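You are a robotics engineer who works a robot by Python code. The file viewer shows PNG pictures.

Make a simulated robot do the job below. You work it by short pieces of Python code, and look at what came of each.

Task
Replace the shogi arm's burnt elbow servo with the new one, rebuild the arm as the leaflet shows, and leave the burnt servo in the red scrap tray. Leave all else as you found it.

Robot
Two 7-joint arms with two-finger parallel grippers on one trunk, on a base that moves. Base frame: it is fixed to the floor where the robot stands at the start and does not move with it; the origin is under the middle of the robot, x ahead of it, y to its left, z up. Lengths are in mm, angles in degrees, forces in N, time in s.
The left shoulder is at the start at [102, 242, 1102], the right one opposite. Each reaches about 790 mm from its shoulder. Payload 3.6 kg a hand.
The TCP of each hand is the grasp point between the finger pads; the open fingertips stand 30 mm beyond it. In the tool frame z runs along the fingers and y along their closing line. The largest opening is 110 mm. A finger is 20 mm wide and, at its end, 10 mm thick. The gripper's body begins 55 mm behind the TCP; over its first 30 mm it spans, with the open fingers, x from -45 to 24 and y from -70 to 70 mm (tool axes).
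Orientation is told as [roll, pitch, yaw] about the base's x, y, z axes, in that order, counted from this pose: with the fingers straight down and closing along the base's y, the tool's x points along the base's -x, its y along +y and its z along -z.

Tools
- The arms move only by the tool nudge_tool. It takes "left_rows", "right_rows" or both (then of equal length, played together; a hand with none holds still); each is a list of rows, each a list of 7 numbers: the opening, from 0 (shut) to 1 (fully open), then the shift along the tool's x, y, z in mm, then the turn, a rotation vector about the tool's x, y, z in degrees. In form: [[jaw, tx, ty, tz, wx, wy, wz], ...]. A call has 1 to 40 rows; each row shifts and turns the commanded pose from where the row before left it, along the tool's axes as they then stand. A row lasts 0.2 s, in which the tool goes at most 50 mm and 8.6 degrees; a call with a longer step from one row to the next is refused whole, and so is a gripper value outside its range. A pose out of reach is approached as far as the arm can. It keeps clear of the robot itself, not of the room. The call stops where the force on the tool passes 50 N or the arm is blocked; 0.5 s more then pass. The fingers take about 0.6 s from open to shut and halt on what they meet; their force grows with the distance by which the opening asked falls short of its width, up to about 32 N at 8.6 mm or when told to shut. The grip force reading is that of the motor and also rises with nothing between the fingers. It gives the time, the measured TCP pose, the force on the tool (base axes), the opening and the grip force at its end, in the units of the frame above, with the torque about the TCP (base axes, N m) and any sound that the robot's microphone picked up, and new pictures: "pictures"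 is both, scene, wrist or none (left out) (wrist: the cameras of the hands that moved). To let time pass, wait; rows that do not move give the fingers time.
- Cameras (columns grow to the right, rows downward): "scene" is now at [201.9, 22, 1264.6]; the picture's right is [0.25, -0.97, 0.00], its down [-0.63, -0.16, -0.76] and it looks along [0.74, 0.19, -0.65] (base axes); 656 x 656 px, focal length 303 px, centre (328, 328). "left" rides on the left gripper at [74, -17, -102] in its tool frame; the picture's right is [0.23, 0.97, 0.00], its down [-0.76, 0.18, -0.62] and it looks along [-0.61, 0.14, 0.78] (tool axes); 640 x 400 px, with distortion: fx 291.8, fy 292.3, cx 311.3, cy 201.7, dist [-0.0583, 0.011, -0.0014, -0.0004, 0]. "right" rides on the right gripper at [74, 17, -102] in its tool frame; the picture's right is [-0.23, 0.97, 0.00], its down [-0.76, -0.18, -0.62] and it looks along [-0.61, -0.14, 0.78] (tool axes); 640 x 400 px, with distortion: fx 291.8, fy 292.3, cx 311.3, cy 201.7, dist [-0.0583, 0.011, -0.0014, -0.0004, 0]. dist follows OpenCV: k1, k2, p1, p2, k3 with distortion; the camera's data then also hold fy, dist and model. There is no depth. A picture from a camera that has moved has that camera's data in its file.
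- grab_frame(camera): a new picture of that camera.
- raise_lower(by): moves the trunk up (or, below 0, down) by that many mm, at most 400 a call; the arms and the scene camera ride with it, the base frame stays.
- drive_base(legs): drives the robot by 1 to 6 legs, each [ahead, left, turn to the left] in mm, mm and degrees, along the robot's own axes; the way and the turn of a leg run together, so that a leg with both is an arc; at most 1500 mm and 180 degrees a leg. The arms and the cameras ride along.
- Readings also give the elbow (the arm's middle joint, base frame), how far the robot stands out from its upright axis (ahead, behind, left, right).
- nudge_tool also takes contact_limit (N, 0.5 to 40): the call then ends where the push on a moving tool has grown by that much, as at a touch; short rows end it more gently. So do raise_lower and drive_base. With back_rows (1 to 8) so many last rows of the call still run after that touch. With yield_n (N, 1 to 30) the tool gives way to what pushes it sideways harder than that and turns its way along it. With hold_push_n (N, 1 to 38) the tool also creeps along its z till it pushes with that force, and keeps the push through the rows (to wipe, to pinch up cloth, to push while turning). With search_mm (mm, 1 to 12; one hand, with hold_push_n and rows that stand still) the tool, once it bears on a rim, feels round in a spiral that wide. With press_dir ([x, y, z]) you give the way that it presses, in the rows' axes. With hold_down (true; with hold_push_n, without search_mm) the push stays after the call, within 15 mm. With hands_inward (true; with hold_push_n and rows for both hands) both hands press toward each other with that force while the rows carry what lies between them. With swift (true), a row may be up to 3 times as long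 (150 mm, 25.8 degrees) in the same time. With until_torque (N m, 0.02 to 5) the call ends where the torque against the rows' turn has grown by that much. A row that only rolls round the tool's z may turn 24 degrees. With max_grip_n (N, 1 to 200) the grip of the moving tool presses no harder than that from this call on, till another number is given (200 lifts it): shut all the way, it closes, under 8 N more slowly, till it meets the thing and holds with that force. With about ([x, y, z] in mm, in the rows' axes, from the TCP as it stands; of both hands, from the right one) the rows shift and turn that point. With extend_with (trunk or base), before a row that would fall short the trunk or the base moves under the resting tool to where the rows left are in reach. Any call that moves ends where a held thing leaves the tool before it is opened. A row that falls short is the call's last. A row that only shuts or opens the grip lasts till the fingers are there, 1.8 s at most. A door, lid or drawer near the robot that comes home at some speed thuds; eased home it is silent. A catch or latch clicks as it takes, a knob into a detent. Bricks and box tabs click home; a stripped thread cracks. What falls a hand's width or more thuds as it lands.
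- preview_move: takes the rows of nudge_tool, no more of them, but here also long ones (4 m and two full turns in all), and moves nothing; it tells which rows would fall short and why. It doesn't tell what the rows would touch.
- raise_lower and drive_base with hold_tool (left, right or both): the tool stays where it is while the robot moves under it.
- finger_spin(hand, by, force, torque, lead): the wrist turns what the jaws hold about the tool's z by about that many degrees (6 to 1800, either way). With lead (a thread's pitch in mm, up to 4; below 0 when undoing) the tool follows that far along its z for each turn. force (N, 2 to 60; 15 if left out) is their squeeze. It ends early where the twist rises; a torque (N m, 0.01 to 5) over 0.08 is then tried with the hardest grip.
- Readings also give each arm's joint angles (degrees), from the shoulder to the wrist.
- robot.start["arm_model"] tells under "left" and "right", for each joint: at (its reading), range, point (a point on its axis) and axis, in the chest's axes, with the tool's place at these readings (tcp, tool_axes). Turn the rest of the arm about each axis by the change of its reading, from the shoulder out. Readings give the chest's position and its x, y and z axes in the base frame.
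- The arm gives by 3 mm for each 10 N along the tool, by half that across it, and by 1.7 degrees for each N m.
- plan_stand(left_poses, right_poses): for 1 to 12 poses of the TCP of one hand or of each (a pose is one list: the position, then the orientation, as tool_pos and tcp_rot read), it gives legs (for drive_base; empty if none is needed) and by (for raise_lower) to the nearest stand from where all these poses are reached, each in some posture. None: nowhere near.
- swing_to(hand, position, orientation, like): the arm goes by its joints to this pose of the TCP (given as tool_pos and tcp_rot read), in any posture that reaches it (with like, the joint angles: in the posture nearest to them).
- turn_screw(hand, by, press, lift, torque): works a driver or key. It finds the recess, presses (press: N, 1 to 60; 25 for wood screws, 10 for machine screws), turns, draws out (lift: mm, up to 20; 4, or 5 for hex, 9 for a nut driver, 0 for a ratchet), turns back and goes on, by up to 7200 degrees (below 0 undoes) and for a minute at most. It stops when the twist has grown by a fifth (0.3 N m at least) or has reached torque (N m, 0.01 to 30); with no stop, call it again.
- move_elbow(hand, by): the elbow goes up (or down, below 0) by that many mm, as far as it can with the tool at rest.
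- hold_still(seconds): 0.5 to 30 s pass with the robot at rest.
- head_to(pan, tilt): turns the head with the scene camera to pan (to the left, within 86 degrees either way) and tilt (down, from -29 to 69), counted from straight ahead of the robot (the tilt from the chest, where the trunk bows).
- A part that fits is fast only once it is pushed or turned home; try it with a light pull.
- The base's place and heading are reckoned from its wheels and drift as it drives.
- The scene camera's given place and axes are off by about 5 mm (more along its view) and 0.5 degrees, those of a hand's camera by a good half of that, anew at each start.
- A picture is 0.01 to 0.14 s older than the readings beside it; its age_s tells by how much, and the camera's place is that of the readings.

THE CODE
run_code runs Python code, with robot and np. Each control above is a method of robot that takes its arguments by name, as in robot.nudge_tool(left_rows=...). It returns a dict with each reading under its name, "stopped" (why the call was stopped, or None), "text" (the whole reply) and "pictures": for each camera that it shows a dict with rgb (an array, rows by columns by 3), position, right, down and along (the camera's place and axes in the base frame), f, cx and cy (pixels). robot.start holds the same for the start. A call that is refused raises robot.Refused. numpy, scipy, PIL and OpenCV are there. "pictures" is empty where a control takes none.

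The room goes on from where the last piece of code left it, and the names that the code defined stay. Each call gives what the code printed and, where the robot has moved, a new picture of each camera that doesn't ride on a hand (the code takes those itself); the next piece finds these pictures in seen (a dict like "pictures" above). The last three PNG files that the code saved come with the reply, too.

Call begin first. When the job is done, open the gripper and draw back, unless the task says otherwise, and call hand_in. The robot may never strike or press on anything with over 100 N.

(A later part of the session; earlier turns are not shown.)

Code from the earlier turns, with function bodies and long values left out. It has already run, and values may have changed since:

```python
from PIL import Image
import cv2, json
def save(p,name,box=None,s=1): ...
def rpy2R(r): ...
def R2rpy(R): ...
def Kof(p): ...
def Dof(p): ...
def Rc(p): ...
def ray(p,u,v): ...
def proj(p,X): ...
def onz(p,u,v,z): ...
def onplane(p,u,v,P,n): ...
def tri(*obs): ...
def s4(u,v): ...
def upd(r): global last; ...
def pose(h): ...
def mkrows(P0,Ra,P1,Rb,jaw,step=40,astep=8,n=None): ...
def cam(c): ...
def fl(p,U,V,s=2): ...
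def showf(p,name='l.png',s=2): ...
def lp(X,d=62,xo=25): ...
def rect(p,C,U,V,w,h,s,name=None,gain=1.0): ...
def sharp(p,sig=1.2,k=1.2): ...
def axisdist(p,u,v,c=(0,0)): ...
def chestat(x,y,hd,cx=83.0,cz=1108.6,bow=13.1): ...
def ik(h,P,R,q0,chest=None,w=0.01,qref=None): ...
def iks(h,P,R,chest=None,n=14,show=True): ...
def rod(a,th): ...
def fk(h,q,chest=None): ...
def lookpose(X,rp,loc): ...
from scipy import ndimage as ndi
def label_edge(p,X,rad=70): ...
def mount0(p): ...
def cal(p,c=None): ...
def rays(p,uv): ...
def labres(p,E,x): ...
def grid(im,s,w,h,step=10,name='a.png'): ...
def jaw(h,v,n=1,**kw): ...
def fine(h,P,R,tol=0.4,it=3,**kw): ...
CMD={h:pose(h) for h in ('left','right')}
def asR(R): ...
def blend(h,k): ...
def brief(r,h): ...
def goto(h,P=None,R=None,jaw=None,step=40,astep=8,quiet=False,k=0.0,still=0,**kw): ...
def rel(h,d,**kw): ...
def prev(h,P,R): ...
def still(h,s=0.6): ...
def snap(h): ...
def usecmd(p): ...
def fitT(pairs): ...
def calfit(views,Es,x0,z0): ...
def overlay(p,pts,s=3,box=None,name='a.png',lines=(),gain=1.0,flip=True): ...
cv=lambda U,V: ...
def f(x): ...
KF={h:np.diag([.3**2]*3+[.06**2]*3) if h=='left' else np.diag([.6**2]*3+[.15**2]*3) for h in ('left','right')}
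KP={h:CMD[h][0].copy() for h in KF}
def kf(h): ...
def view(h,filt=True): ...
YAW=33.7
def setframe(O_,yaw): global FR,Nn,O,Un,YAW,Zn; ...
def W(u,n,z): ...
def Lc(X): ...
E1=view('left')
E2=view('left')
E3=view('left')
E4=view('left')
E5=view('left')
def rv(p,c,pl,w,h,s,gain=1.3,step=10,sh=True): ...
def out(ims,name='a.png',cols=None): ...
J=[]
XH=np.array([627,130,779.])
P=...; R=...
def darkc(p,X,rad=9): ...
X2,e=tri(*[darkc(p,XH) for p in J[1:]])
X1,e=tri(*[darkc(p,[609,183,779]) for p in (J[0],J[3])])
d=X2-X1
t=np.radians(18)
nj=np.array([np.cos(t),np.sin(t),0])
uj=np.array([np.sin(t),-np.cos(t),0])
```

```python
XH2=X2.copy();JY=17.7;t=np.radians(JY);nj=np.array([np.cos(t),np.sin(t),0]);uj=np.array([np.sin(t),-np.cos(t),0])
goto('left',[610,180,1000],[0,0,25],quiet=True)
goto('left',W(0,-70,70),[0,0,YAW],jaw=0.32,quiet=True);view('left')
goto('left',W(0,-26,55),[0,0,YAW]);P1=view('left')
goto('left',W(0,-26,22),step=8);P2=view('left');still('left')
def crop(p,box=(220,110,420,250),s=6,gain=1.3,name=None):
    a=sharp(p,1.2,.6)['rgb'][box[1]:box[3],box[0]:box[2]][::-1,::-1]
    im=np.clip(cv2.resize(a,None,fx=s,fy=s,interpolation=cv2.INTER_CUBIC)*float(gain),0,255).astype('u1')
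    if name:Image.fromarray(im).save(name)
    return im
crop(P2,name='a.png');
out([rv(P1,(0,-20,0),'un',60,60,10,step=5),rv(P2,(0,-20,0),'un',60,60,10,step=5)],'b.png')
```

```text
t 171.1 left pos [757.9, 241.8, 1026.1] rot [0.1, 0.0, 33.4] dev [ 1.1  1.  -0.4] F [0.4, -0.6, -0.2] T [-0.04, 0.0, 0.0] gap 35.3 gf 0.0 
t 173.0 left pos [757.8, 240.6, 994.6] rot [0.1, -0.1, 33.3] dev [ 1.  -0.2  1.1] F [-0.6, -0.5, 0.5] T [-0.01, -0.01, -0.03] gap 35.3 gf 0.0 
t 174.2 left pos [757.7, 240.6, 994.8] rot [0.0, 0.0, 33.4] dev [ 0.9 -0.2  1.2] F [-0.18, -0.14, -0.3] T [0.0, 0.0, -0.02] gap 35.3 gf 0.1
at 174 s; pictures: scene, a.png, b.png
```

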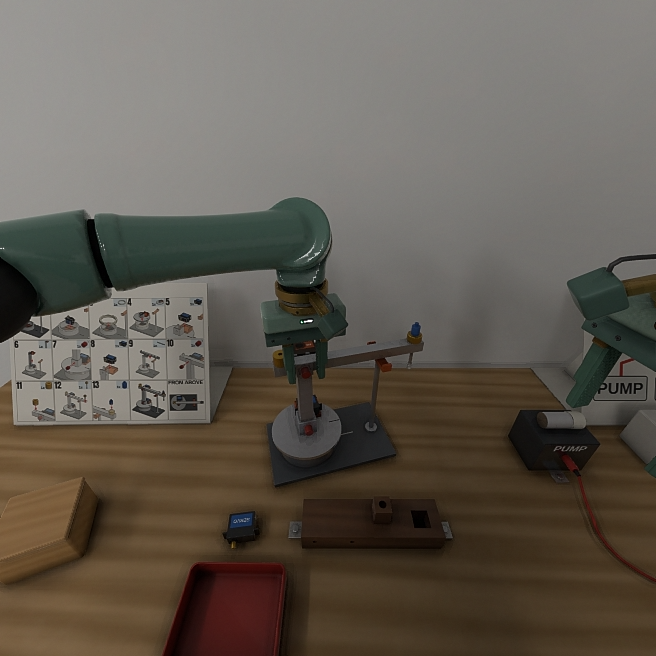

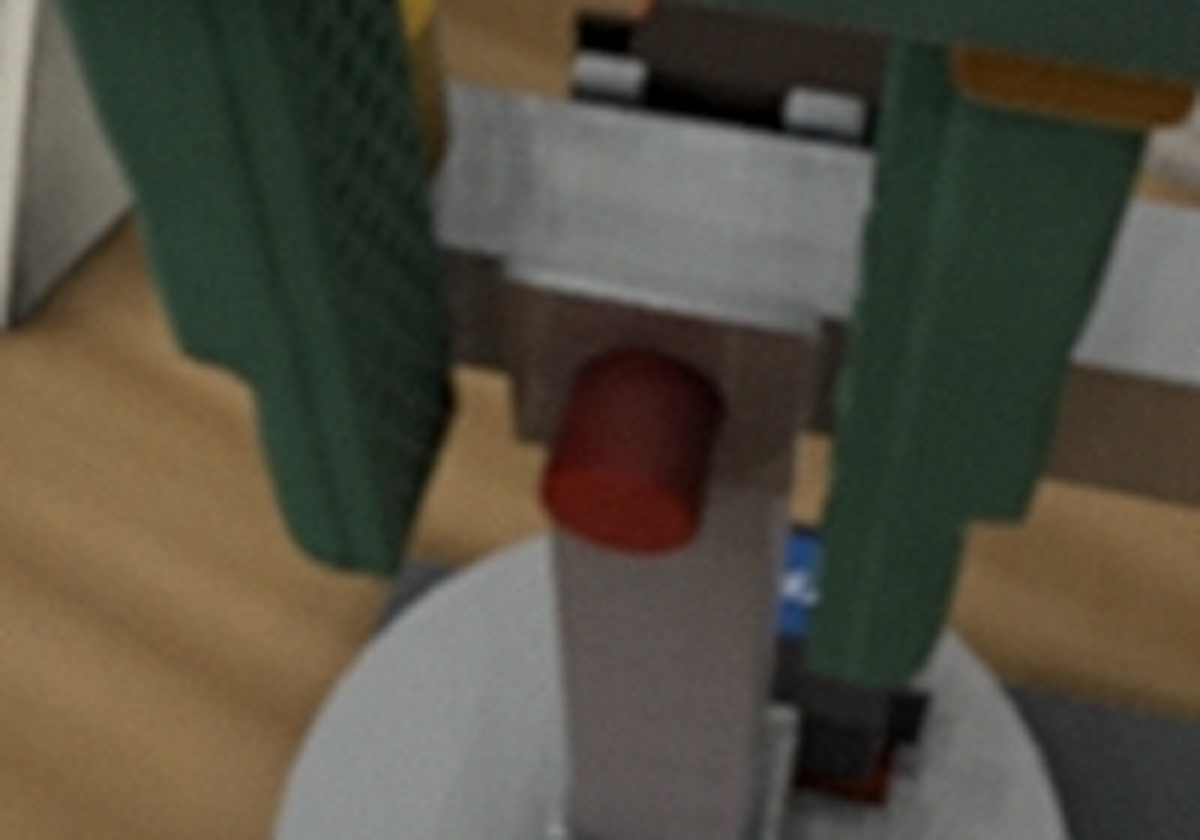

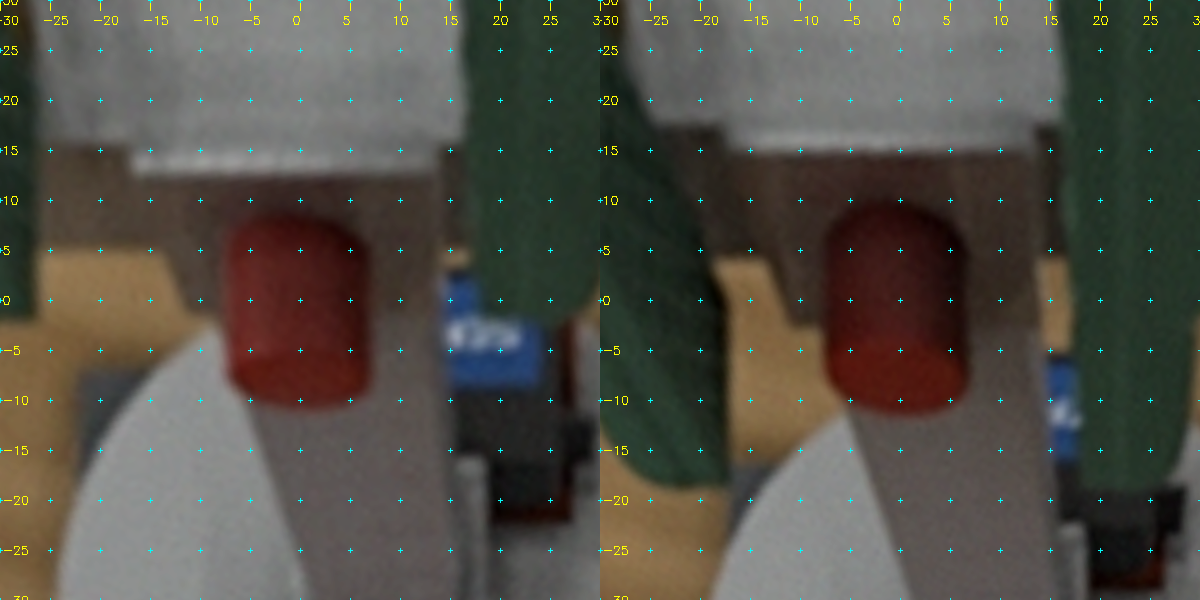

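```python
def force(h,s=0.6):
    r=upd(robot.hold_still(seconds=s));return np.array(r[h+'_mean force'])
def creep(h,d,n,fmax,F0=None,fr=None,verbose=True,chk=None):
    # n plain steps of d; stop when the force has changed by fmax
    F0=np.zeros(3) if F0 is None else F0
    fr=FR if fr is None else fr
    for i in range(n):
        r=rel(h,d,quiet=True,still=3)
        F=np.array(r.get(h+'_mean force',r[h+'_force']))-F0
        ex={k:v for k,v in r.items() if k not in robot.start and 'mean force' not in k and 'allow a turn' not in k}
        if verbose: print(i+1,'cmd',np.round(Lc(CMD[h][0]),1),'meas',np.round(Lc(pose(h)[0]),1),'F(u,n,z)',np.round(fr@F,1),'T',np.round(fr@np.array(r[h+'_torque']),2),'gap',r[h+'_finger_gap'],ex or '')
        if r['stopped'] or np.linalg.norm(F)>fmax: return False
    return True
rel('left',-0.3*Un,quiet=True)
jaw('left',0.0,max_grip_n=22);still('left',1.0)
PG=view('left',filt=False);PINPOSE=CMD['left']
creep('left',-0.7*Nn,6,5)
PG2=view('left',filt=False)
out([crop(PG,s=4),crop(PG2,s=4)])
```

```text
t 175.6 left pos [757.7, 240.8, 994.7] rot [0.1, 0.1, 33.4] dev [ 1.  -0.2  1.1] F [0.12, 0.06, 0.17] T [0.01, -0.02, -0.02] gap 13.6 gf 18.7 
t 176.6 left pos [757.8, 240.6, 995.0] rot [0.1, 0.1, 33.4] dev [ 1.1 -0.4  1.4] F [-0.09, -0.11, -0.18] T [-0.01, -0.03, 0.0] gap 13.6 gf 18.5 
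1 cmd [ -0.3 -26.7  22.1] meas [  0.8 -25.3  23.5] F(u,n,z) [0.1 0.1 0.2] T [-0.01 -0.04 -0.01] gap 13.6 
2 cmd [ -0.3 -27.4  22.1] meas [  0.1 -26.2  22. ] F(u,n,z) [ 0.  -0.   0.3] T [-0.02  0.02  0.03] gap 13.6 
3 cmd [ -0.3 -28.1  22.1] meas [  0.2 -26.8  22.3] F(u,n,z) [-0.   0.3  0.4] T [0.03 0.01 0.01] gap 13.6 
4 cmd [ -0.3 -28.8  22.1] meas [  0.5 -28.   22.7] F(u,n,z) [ 0.1 -0.1  0.6] T [ 0.02 -0.    0.02] gap 13.6 
5 cmd [ -0.3 -29.5  22.1] meas [  0.4 -27.9  22.8] F(u,n,z) [ 0.2 -0.2 -0.1] T [0.   0.   0.01] gap 13.6 
6 cmd [ -0.3 -30.2  22.1] meas [  0.4 -29.6  21.5] F(u,n,z) [-0.2  0.2  0.5] T [ 0.   -0.05 -0.01] gap 13.6
at 183 s; pictures: scene, a.png
```

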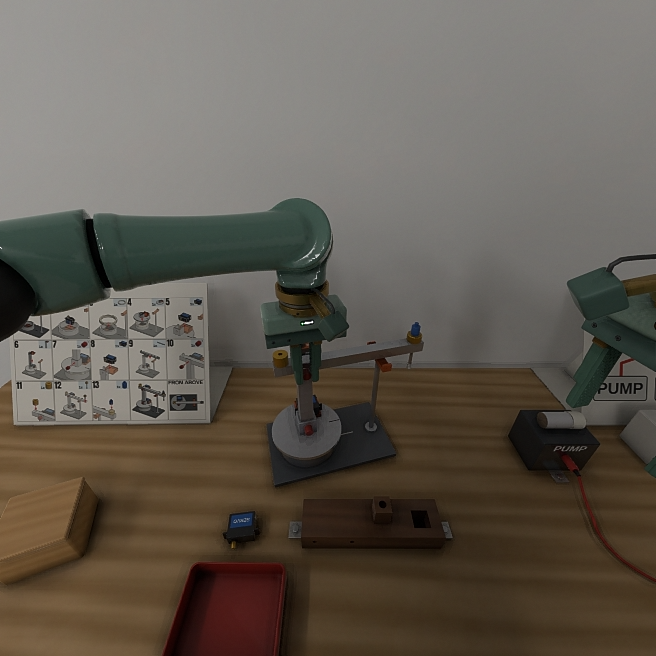

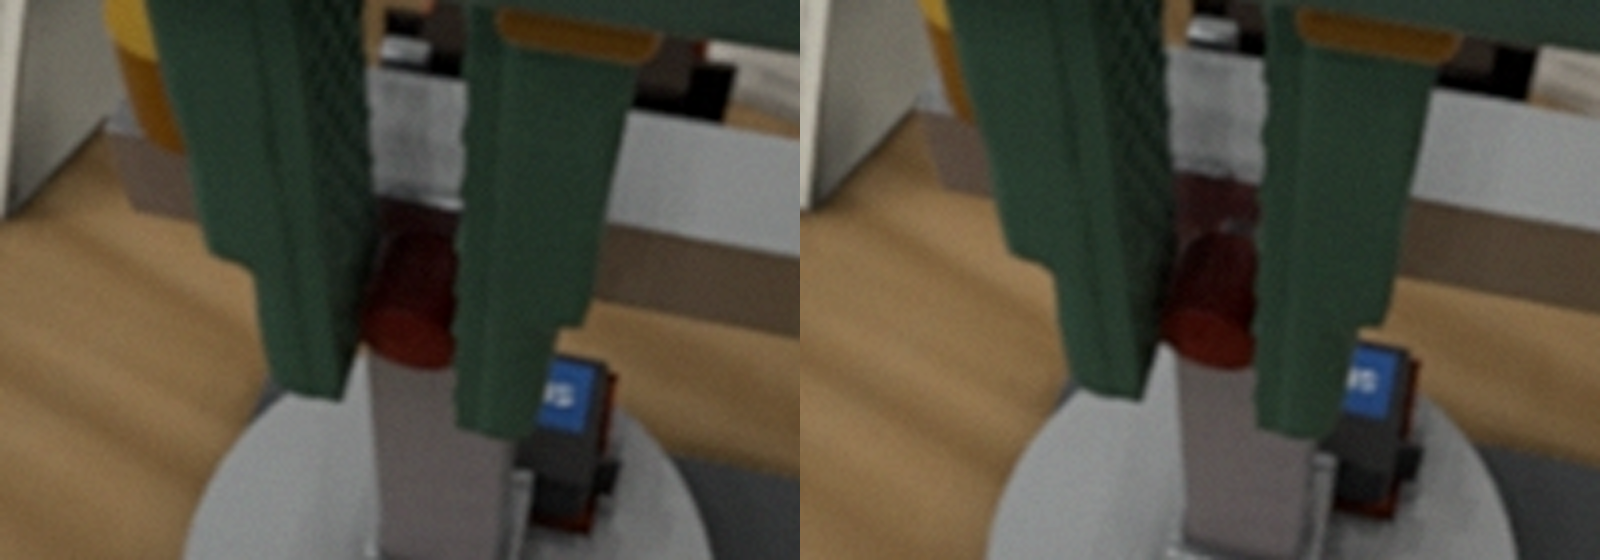

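```python
creep('left',-2.5*Nn,4,3)
PG3=view('left',filt=False)
creep('left',-2.5*Nn,5,3)
PG4=view('left',filt=False)
out([crop(PG3,s=4,gain=1.6),crop(PG4,s=4,gain=1.6)])
save(cam('scene'),'s.png',(250,300,450,420),6)
```

```text
1 cmd [ -0.3 -32.7  22.1] meas [  1.  -32.5  22.2] F(u,n,z) [-0.5 -0.   0.1] T [ 0.01 -0.01  0.02] gap 13.6 
2 cmd [ -0.3 -35.2  22.1] meas [  0.  -34.3  22.3] F(u,n,z) [ 0.1 -0.1  0.2] T [ 0.02  0.02 -0.04] gap 13.6 
3 cmd [ -0.3 -37.7  22.1] meas [  0.5 -36.8  22.2] F(u,n,z) [-0.  -0.1 -0.2] T [-0.    0.01  0.02] gap 13.6 
4 cmd [ -0.3 -40.2  22.1] meas [ -0.1 -38.8  22.3] F(u,n,z) [-0.2 -0.1 -0.1] T [ 0.01 -0.02  0.  ] gap 13.6 
1 cmd [ -0.3 -42.7  22.1] meas [  0.9 -42.5  21.3] F(u,n,z) [-0.1 -0.2 -0.2] T [ 0.03  0.04 -0.01] gap 13.6 
2 cmd [ -0.3 -45.2  22.1] meas [  1.4 -43.7  21.1] F(u,n,z) [-0.2 -0.2 -0.1] T [ 0.03 -0.02 -0.03] gap 13.6 
3 cmd [ -0.3 -47.7  22.1] meas [  0.8 -47.   21.7] F(u,n,z) [ 0.  -0.2 -0.1] T [-0.01 -0.04  0.01] gap 13.6 
4 cmd [ -0.3 -50.2  22.1] meas [ -0.  -49.4  21.5] F(u,n,z) [ 0.2 -0.4 -0.2] T [ 0.03  0.01 -0.02] gap 13.6 
5 cmd [ -0.3 -52.7  22.1] meas [  0.1 -51.   21.2] F(u,n,z) [-0.3 -0.1 -0. ] T [ 0.01  0.01 -0.01] gap 13.6
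at 193 s; pictures: scene, a.png, s.png
```

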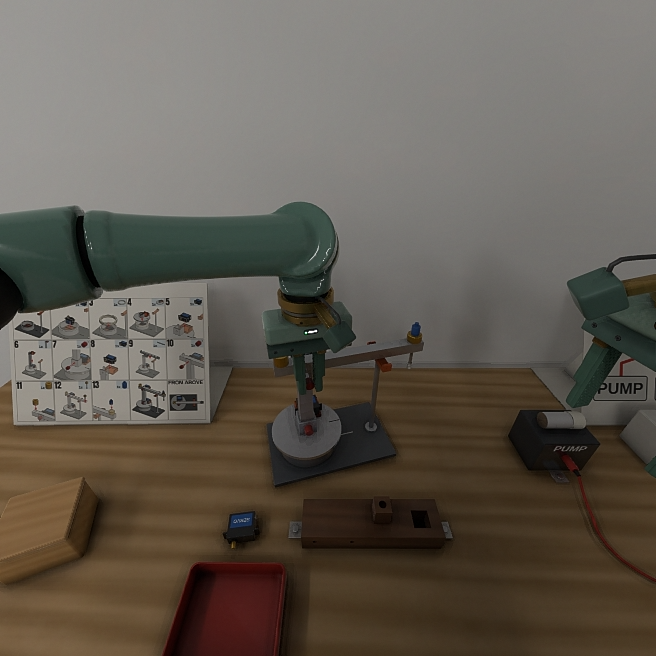

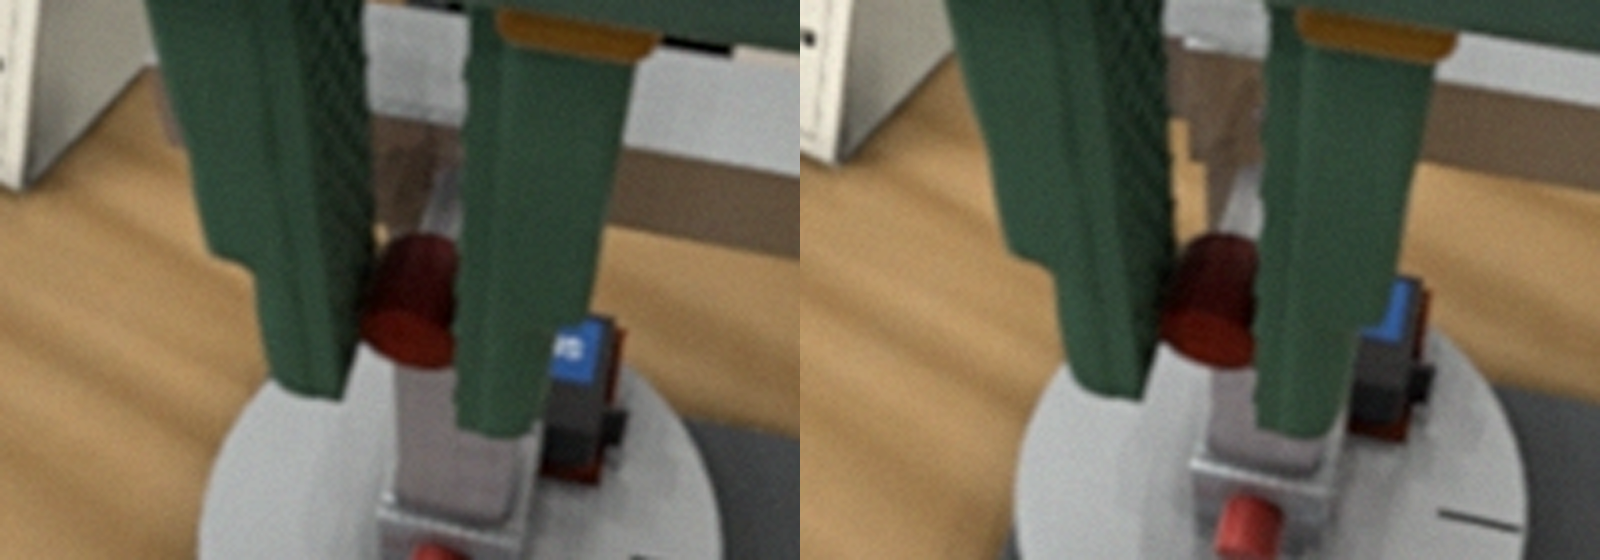

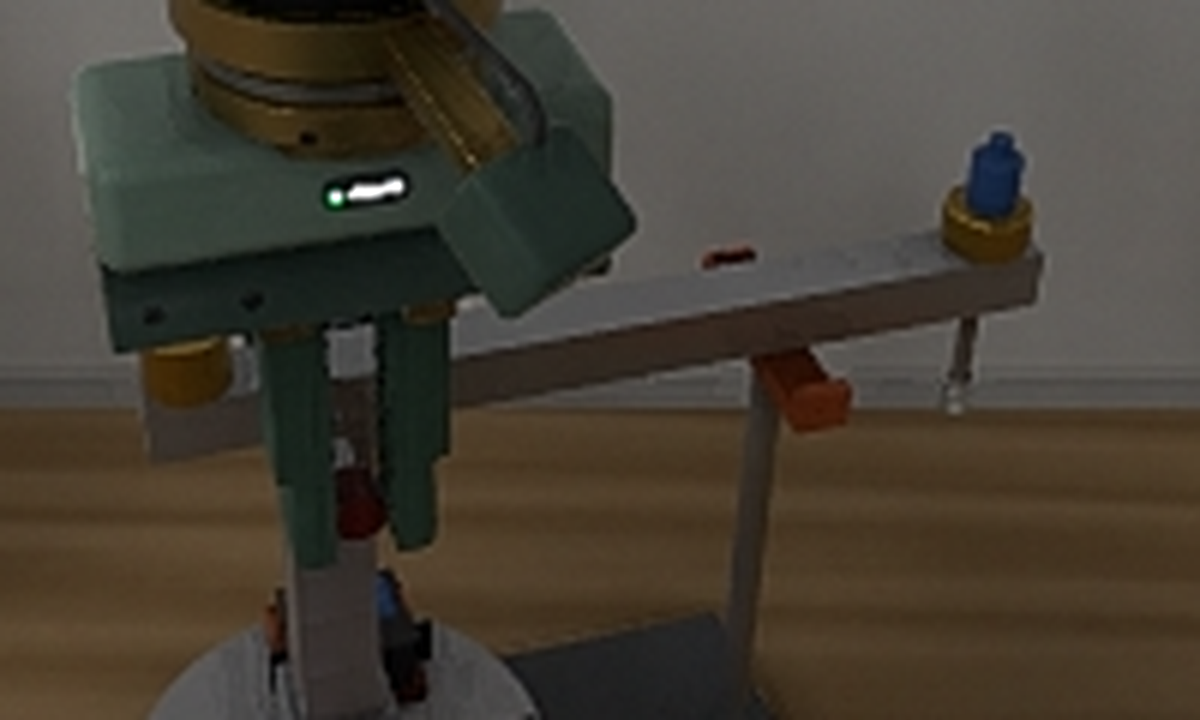

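```python
rel('left',-25*Nn,step=10)
goto('left',[620,180,1060],[0,0,-70])
upd(robot.hold_still(seconds=0.5));SP=cam('scene');P,R=CMD['left']
im=rect(SP,P+R@np.array([-10,0,22.1]),-R[:,0],-R[:,2],70,50,14,gain=2);grid(im,14,70,50,5,'a.png');
```

```text
t 193.5 left pos [714.4, 211.3, 994.1] rot [0.1, 0.1, 33.4] dev [ 1.  -1.4  0.5] F [0.0, 0.4, 0.3] T [0.0, 0.01, 0.03] gap 13.6 gf 18.8 
t 196.7 left pos [619.2, 178.1, 1058.4] rot [0.0, 0.0, -69.9] dev [-0.8 -1.9 -1.6] F [-1.1, 0.6, -0.7] T [0.0, -0.04, 0.0] gap 13.6 gf 18.3
at 197 s; pictures: scene, a.png
```

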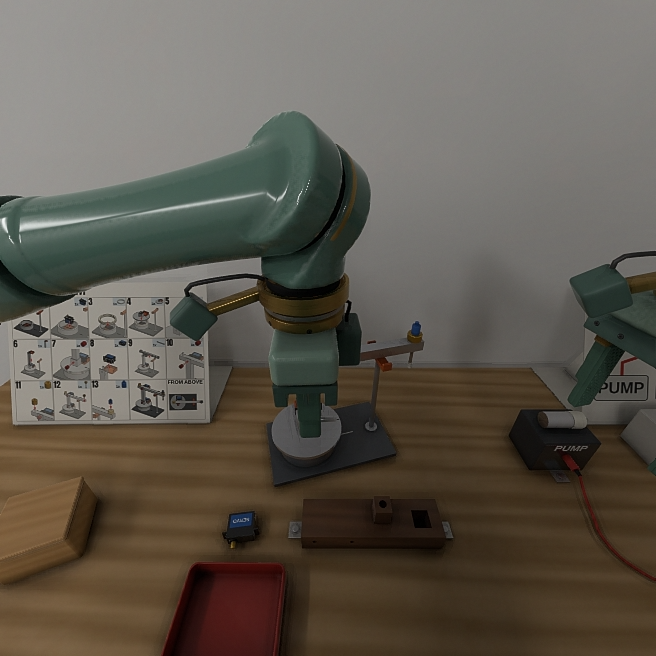

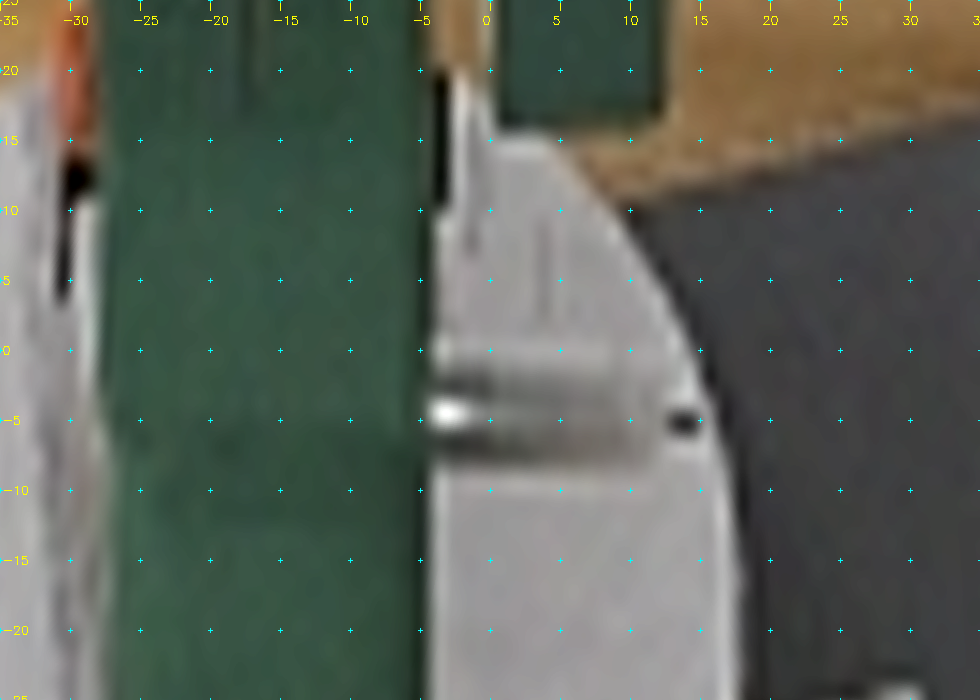

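```python
goto('left',[610,200,1190],[0,0,-62])
upd(robot.hold_still(seconds=0.5));SP=cam('scene');P,R=CMD['left'];print(SP['position'])
im=rect(SP,P+R@np.array([-10,0,22.1]),-R[:,0],-R[:,2],70,50,14,gain=1.7);grid(im,14,70,50,5,'a.png');
```

```text
t 198.3 left pos [615.1, 193.3, 1140.6] rot [0.0, -0.1, -64.9] dev [0. 0. 0.] F [0.4, 0.5, 0.5] T [-0.01, 0.02, 0.02] gap 13.6 gf 19.2 
   extra {'left hand out of reach, approached as far as the arm can': 'row 3 (row 3: joint 5 at its end (1 is at the shoulder); short by 17.0 mm and 1.0 degrees)'}
[ 411.9   98.9 1288.8]
at 199 s; pictures: scene, a.png
```

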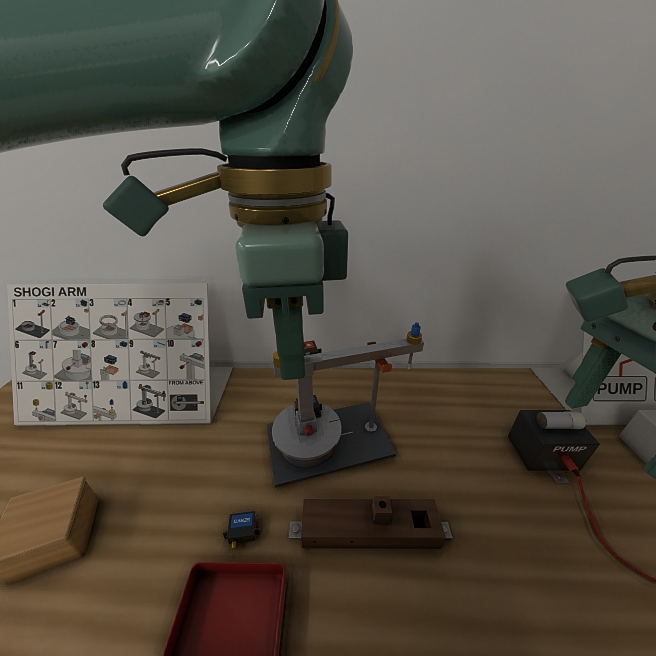

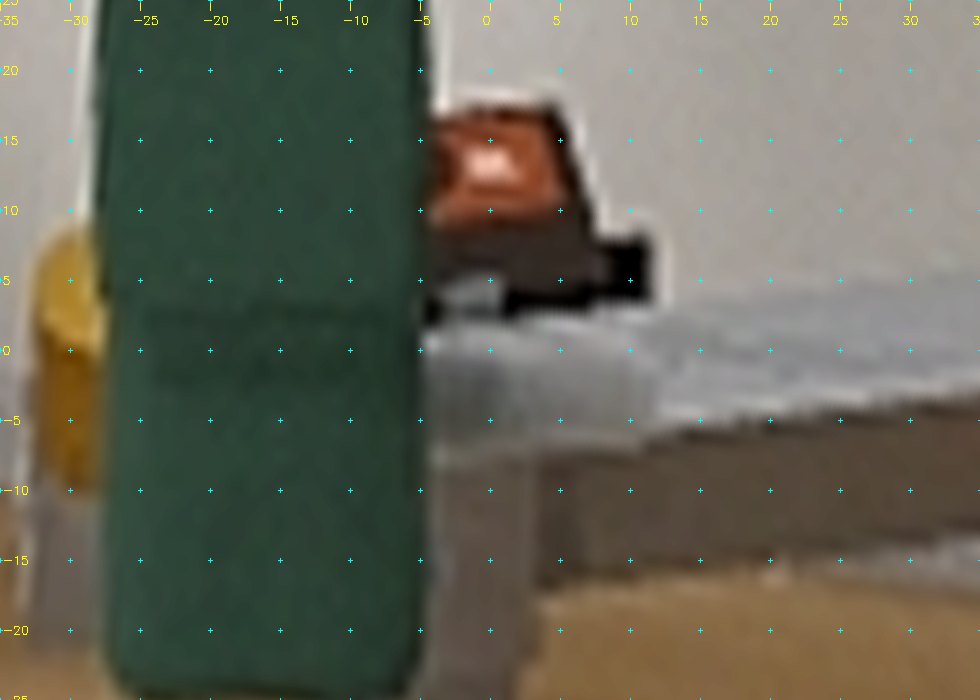

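```python
def reset(h): KF[h]=np.diag([1.**2]*3+[.3**2]*3);KP[h]=CMD[h][0].copy()
reset('left')
goto('left',[620,150,1090],[0,0,-80],quiet=True);view('left')
goto('left',[600,70,1060],[0,0,-98]);view('left')
SP=cam('scene');P,R=CMD['left']
im=rect(SP,P+R@np.array([-10,0,22.1]),-R[:,0],-R[:,2],70,50,14,gain=1.7);grid(im,14,70,50,5,'a.png');
```

```text
t 201.3 left pos [600.7, 69.0, 1059.7] rot [0.1, -0.1, -98.2] dev [ 0.7 -1.  -0.3] F [0.0, -0.3, -0.3] T [0.01, -0.01, -0.02] gap 13.6 gf 18.5
at 202 s; pictures: scene, a.png
```

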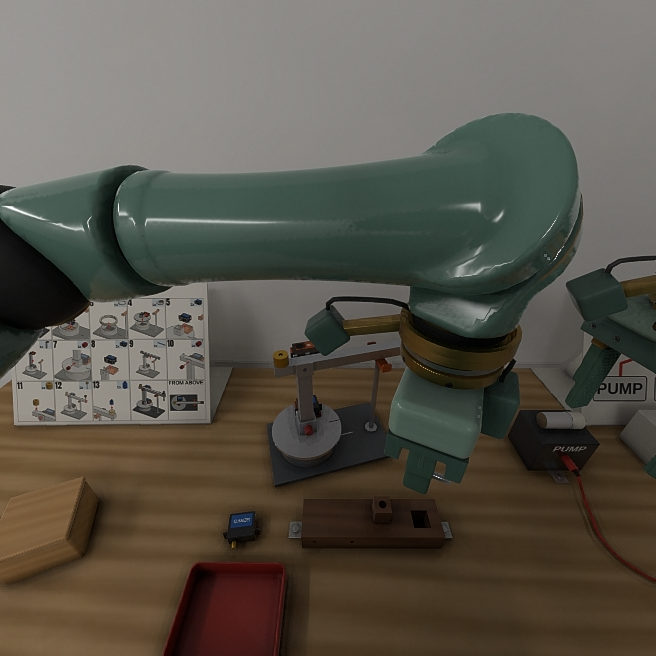

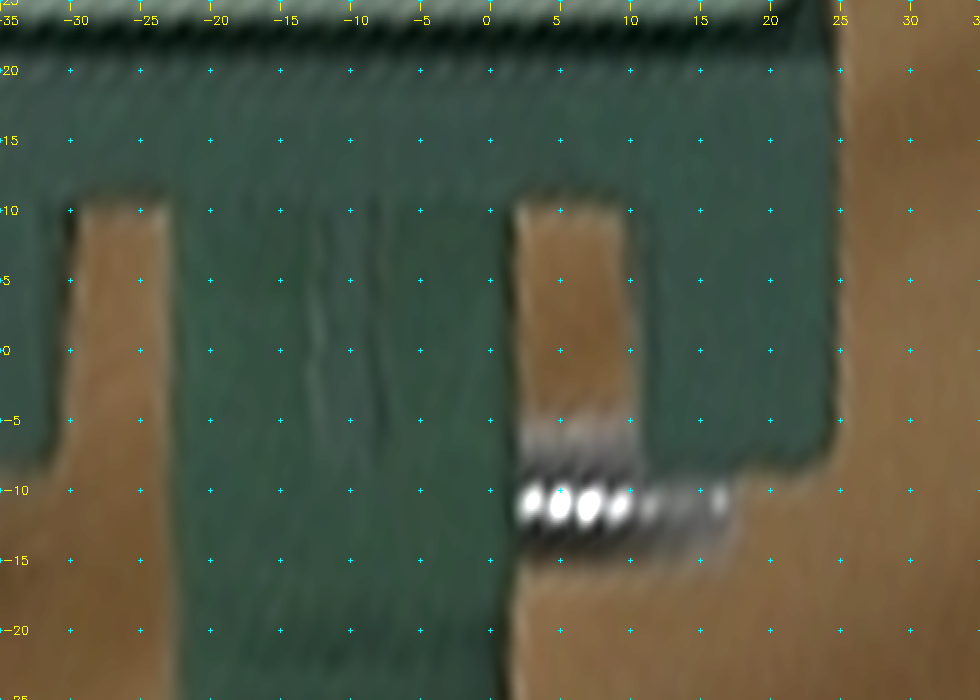

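```python
goto('left',[600,120,960],[0,0,JY],quiet=True);view('left')
HJ=[]
for du,dn,dz in [(-45,-40,60),(45,-45,30),(-45,-45,25)]:
    goto('left',XH2+du*uj+dn*nj+[0,0,dz],[0,0,JY],step=20);HJ.append(view('left'))
obs=[darkc(p,XH2) for p in HJ]
for ob in obs:
    X=onplane(*ob,XH2,nj)-XH2;print(X@uj,X[2])
print(tri(*obs))
out([crop(p,(190,110,450,280),2,1.5) for p in HJ])
```

```text
t 207.7 left pos [579.8, 159.0, 842.9] rot [0.0, 0.1, 18.0] dev [ 0.7  1.  -0.5] F [0.0, 0.3, -0.7] T [0.02, 0.01, -0.01] gap 13.6 gf 19.5 
t 209.8 left pos [599.5, 69.2, 814.0] rot [-0.1, 0.1, 17.9] dev [-2.2 -1.5  0.6] F [0.8, 0.5, 0.0] T [-0.02, 0.0, -0.01] gap 13.6 gf 18.6 
t 211.9 left pos [575.2, 156.7, 808.1] rot [-0.1, 0.2, 18.0] dev [ 0.9  0.2 -0.3] F [0.4, 0.0, 0.8] T [-0.01, -0.02, -0.01] gap 13.6 gf 18.7 
0.22364208196336305 0.12590022237225185
6.310403098558367 7.656617921039015
0.11191051659310897 -0.32896675298434275
(array([636.78, 127.66, 779.28]), [2.29, 3.98, 1.71])
at 212 s; pictures: scene, a.png
```

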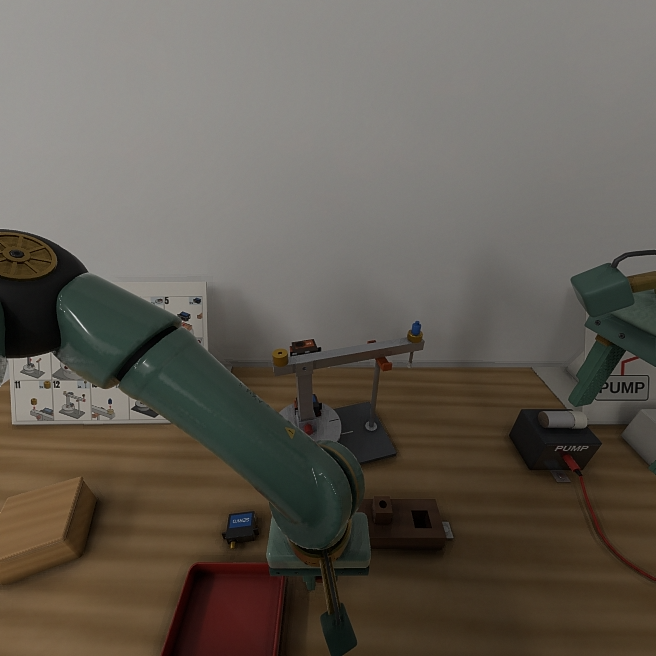

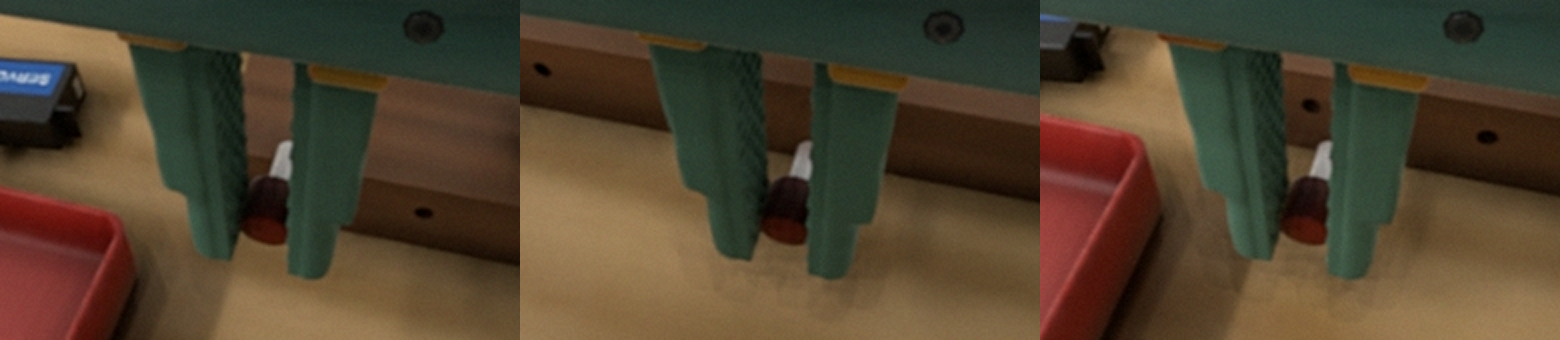

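```python
FJ=np.array([uj,nj,Zn])
goto('left',XH2+0.15*uj-33*nj+[0,0,22.0],[0,0,JY],step=15);H0=view('left',filt=False)
ok=creep('left',1.0*nj,10,2.0,fr=FJ)
H1=view('left',filt=False)
out([crop(p,(250,130,390,250),5,1.6) for p in (H0,H1)])
print((CMD['left'][0]-XH2)@FJ.T)
```

```text
t 213.8 left pos [598.7, 116.5, 806.7] rot [-0.1, 0.1, 18.0] dev [-0.8 -0.6  1.3] F [0.3, -0.3, 0.3] T [0.0, 0.01, -0.01] gap 13.6 gf 19.1 
1 cmd [  17.4 -224.4 -166.1] meas [  18.2 -224.4 -166.1] F(u,n,z) [-0.2  0.2 -0.3] T [-0.02 -0.02  0.  ] gap 13.6 
2 cmd [  17.7 -223.4 -166.1] meas [  18.3 -223.7 -166.3] F(u,n,z) [-0.3 -0.2 -0.3] T [ 0.   -0.03 -0.02] gap 13.6 
3 cmd [  18.  -222.5 -166.1] meas [  17.9 -222.3 -165.1] F(u,n,z) [-0.1 -0.2 -0.4] T [ 0.01 -0.   -0.01] gap 13.6 
4 cmd [  18.3 -221.5 -166.1] meas [  18.4 -220.8 -165.3] F(u,n,z) [ 0.1  0.1 -0.1] T [-0.01  0.    0.02] gap 13.6 
5 cmd [  18.5 -220.5 -166.1] meas [  18.4 -221.  -165.4] F(u,n,z) [-0.1 -0.5  0.1] T [ 0.03 -0.01  0.04] gap 13.6 
6 cmd [  18.8 -219.6 -166.1] meas [  19.7 -219.3 -166.4] F(u,n,z) [-0.2 -0.1 -0.3] T [ 0.02 -0.02 -0.03] gap 13.6 
7 cmd [  19.1 -218.6 -166.1] meas [  20.  -219.  -165.9] F(u,n,z) [ 0.1 -0.8 -0.1] T [-0.04  0.03  0.04] gap 13.6 
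8 cmd [  19.3 -217.6 -166.1] meas [  20.  -219.3 -165.7] F(u,n,z) [-0.2 -2.6 -0.5] T [-0.1   0.02  0.  ] gap 13.6 
[  0.15 -25.    22.  ]
at 222 s; pictures: scene, a.png
```

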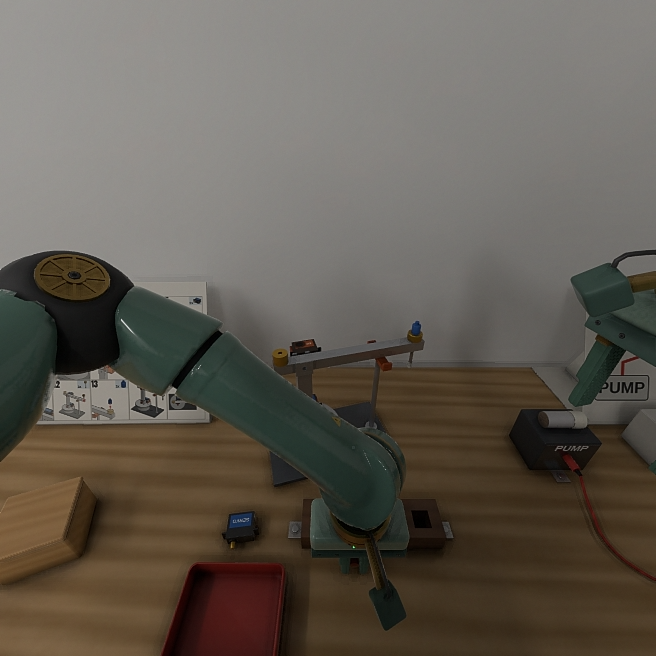

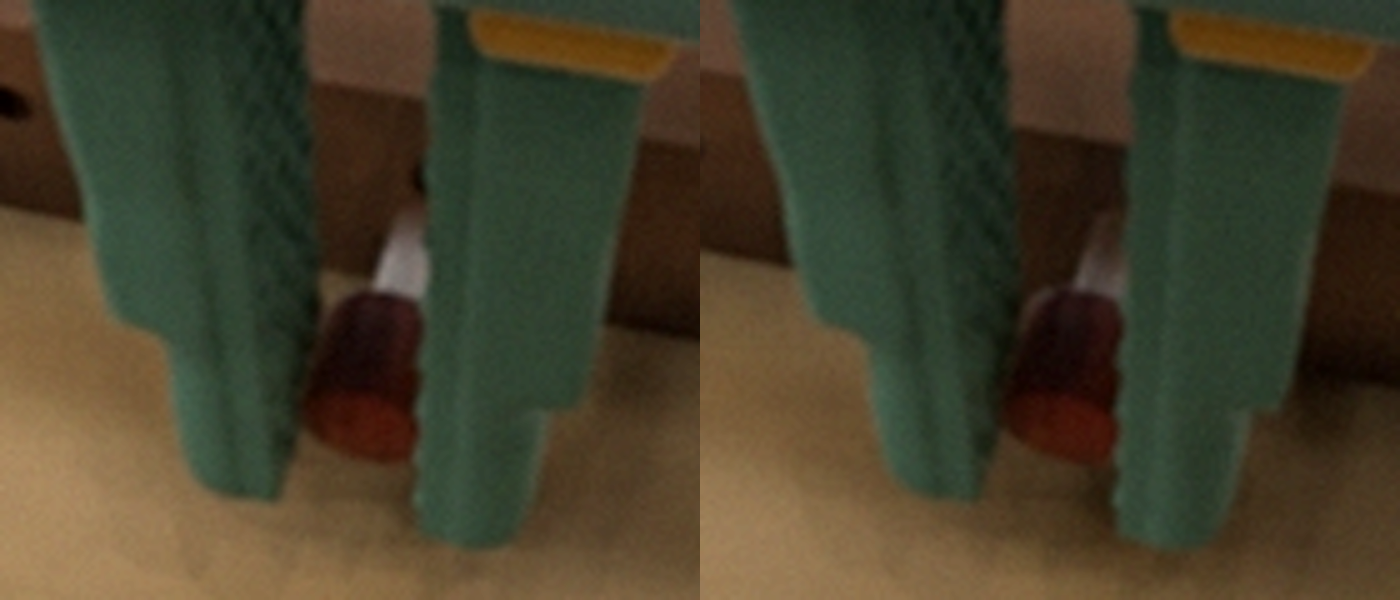

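```python
rel('left',-2.0*nj,quiet=True);H2=view('left',filt=False)
def circ(im,s,w,h,c,r,col=(0,255,0)):
    for a in np.arange(0,360,15):
        x=(c[0]+r*np.cos(np.radians(a))+w/2)*s;y=(h/2-c[1]-r*np.sin(np.radians(a)))*s;cv2.circle(im,(int(x),int(y)),1,col,-1)
    return im
ims=[]
for p in (HJ[2],H0,H2):
    ims.append(circ(grid(rect(sharp(p),XH2,uj,Zn,24,30,20,gain=2.5),20,24,30,5,None),20,24,30,(0,0),3.2))
# the pin against the bright table, on the plane of its tip and the head's end
p=HJ[2];P,R=p['tcp']
for xo,rr in ((-26.5,3),(-11.5,7),(0.7,7)):
    ims.append(circ(grid(rect(sharp(p),P+R@np.array([xo,0,22.1]),-R[:,1],-R[:,2],24,30,20,gain=1.8),20,24,30,5,None),20,24,30,(0,0),rr))
out(ims,cols=3)
```

```text
at 223 s; pictures: scene, a.png
```

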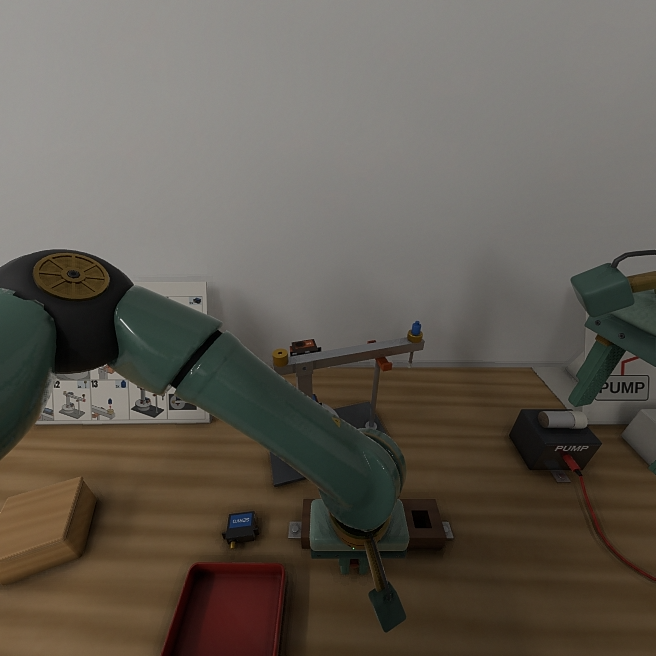

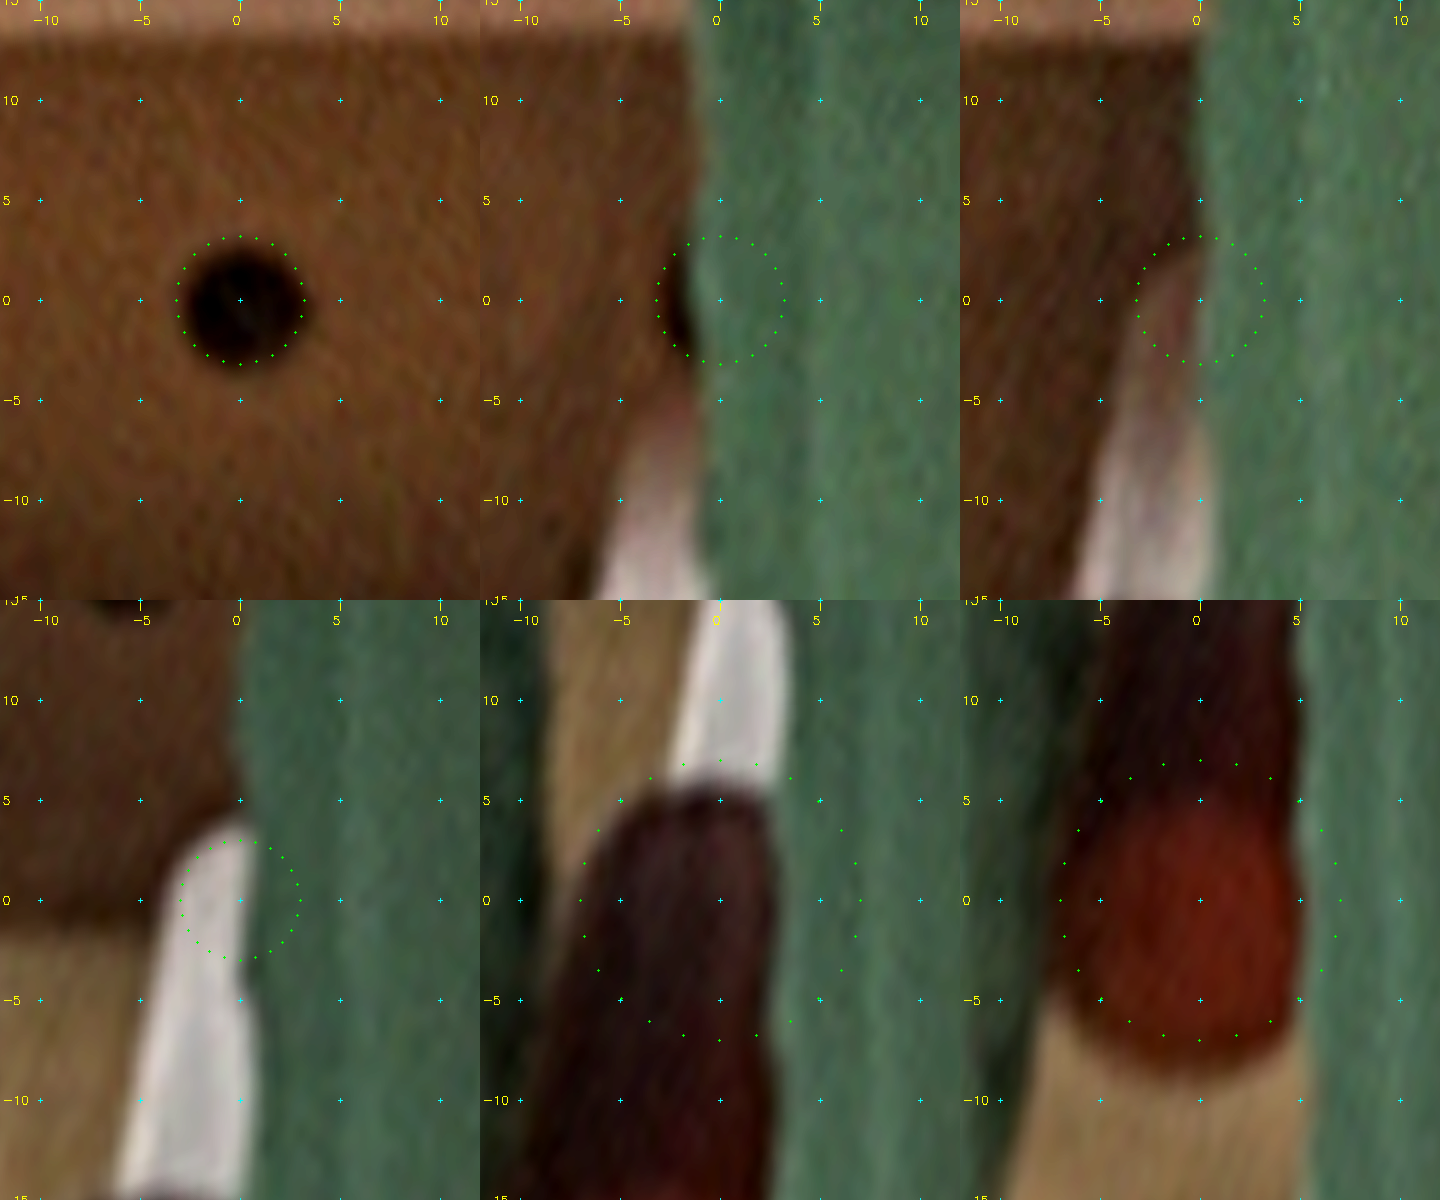

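```python
def creep(h,d,n,fmax,F0=None,fr=None,org=None,verbose=True):
    F0=np.zeros(3) if F0 is None else F0
    fr=FR if fr is None else fr; org=O if org is None else org
    for i in range(n):
        r=rel(h,d,quiet=True,still=4)
        F=np.array(r.get(h+'_mean force',r[h+'_force']))-F0
        ex={k:v for k,v in r.items() if k not in robot.start and 'mean force' not in k and 'allow a turn' not in k}
        if verbose: print(i+1,'cmd',np.round(fr@(CMD[h][0]-org),1),'meas',np.round(fr@(pose(h)[0]-org),1),'F',np.round(fr@F,1),'T',np.round(fr@np.array(r[h+'_torque']),2),'gap',r[h+'_finger_gap'],ex or '')
        if r['stopped'] or np.linalg.norm(F)>fmax: return False
    return True
rel('left',0.3*uj-0.7*Zn-0.5*nj,quiet=True,still=3)
creep('left',0.8*nj,8,2.0,fr=FJ,org=XH2)
```

```text
1 cmd [  0.5 -26.7  21.3] meas [  0.7 -25.8  20.7] F [ 0.1 -0.  -0.3] T [0.01 0.02 0.01] gap 13.6 
2 cmd [  0.5 -25.9  21.3] meas [  0.8 -25.3  21.2] F [ 0. -0. -0.] T [-0.03 -0.01 -0.01] gap 13.6 
3 cmd [  0.5 -25.1  21.3] meas [  1.2 -25.1  21.1] F [-1.  -1.2 -0.8] T [-0.02  0.03 -0.03] gap 13.6 
4 cmd [  0.5 -24.3  21.3] meas [  1.2 -25.1  21.1] F [-0.6 -1.6 -1.5] T [-0.08  0.04  0.02] gap 13.6
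at 229 s; pictures: scene
```

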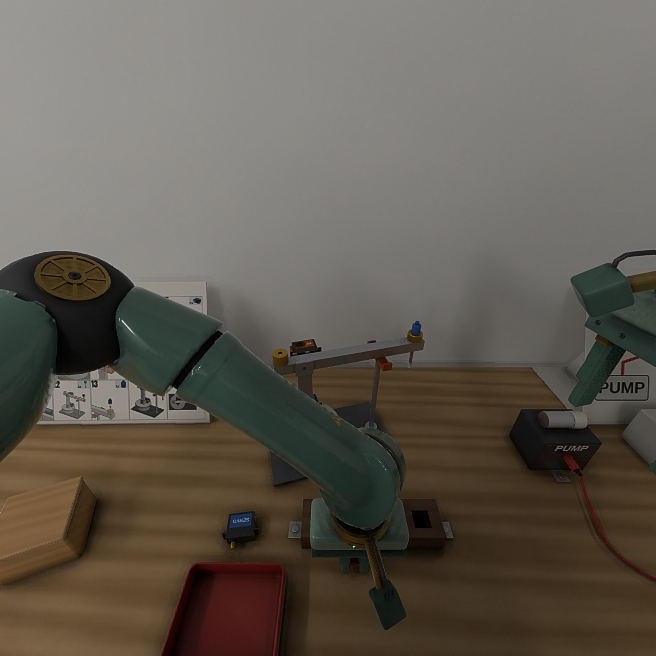

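```python
def feed(h,dirv,stepl,n,fmax,F0=None,fr=None,org=None,k=0.25,dead=0.35,fhold=1.3,limit=None):
    # feed along dirv, giving way to side forces; advance only while the push is under fhold
    F0=np.zeros(3) if F0 is None else F0
    fr=FR if fr is None else fr; org=O if org is None else org
    F=force(h)-F0;gone=0
    for i in range(n):
        ax=-(F@dirv);lat=F+ax*dirv;L=np.linalg.norm(lat)
        d=(lat*min(k,0.6/L) if L>dead else 0*lat)
        adv=stepl if ax<fhold else (0.3*stepl if L<=2*dead else 0)
        if limit is not None: adv=min(adv,limit-gone)
        gone+=adv
        r=rel(h,d+adv*dirv,quiet=True,still=5)
        F=np.array(r.get(h+'_mean force',r[h+'_force']))-F0
        ex={kk:v for kk,v in r.items() if kk not in robot.start and 'mean force' not in kk and 'allow a turn' not in kk}
        print(i+1,'cmd',np.round(fr@(CMD[h][0]-org),1),'meas',np.round(fr@(pose(h)[0]-org),1),'F',np.round(fr@F,1),'T',np.round(fr@np.array(r[h+'_torque']),2),ex or '')
        if r['stopped'] or -(F@dirv)>fmax: return False
        if limit is not None and gone>=limit-1e-6: return True
    return True
feed('left',nj,0.8,8,3.0,fr=FJ,org=XH2)
```

```text
1 cmd [  0.2 -24.3  21. ] meas [ -0.9 -24.   21.6] F [ 0.2 -0.5 -2.1] T [-0.06  0.01  0.02] 
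2 cmd [  0.2 -23.5  20.4] meas [ -0.7 -23.8  21.1] F [-0.   0.  -0.4] T [ 0.02  0.04 -0.04] 
3 cmd [  0.2 -22.7  20.3] meas [ -0.1 -23.   21.3] F [ 0.1 -0.  -0.1] T [ 0.01 -0.01 -0.02] 
4 cmd [  0.2 -21.9  20.3] meas [  0.2 -22.4  20.9] F [-0.3 -0.1  0.1] T [ 0.03 -0.01  0.02] 
5 cmd [  0.2 -21.1  20.3] meas [  0.2 -22.   21.4] F [-0.6 -0.1 -0.1] T [-0.04  0.01  0.01] 
6 cmd [  0.1 -20.3  20.3] meas [  1.8 -19.9  20.4] F [-0.7 -0.2  0.2] T [0.02 0.02 0.01] 
7 cmd [ -0.1 -19.5  20.4] meas [  0.7 -18.7  20.2] F [-0.8  0.  -0.1] T [-0.01  0.    0.02] 
8 cmd [ -0.3 -18.7  20.3] meas [  1.  -19.2  20.9] F [-0.   0.3 -0. ] T [-0.03  0.02  0.03]
at 240 s; pictures: scene
```

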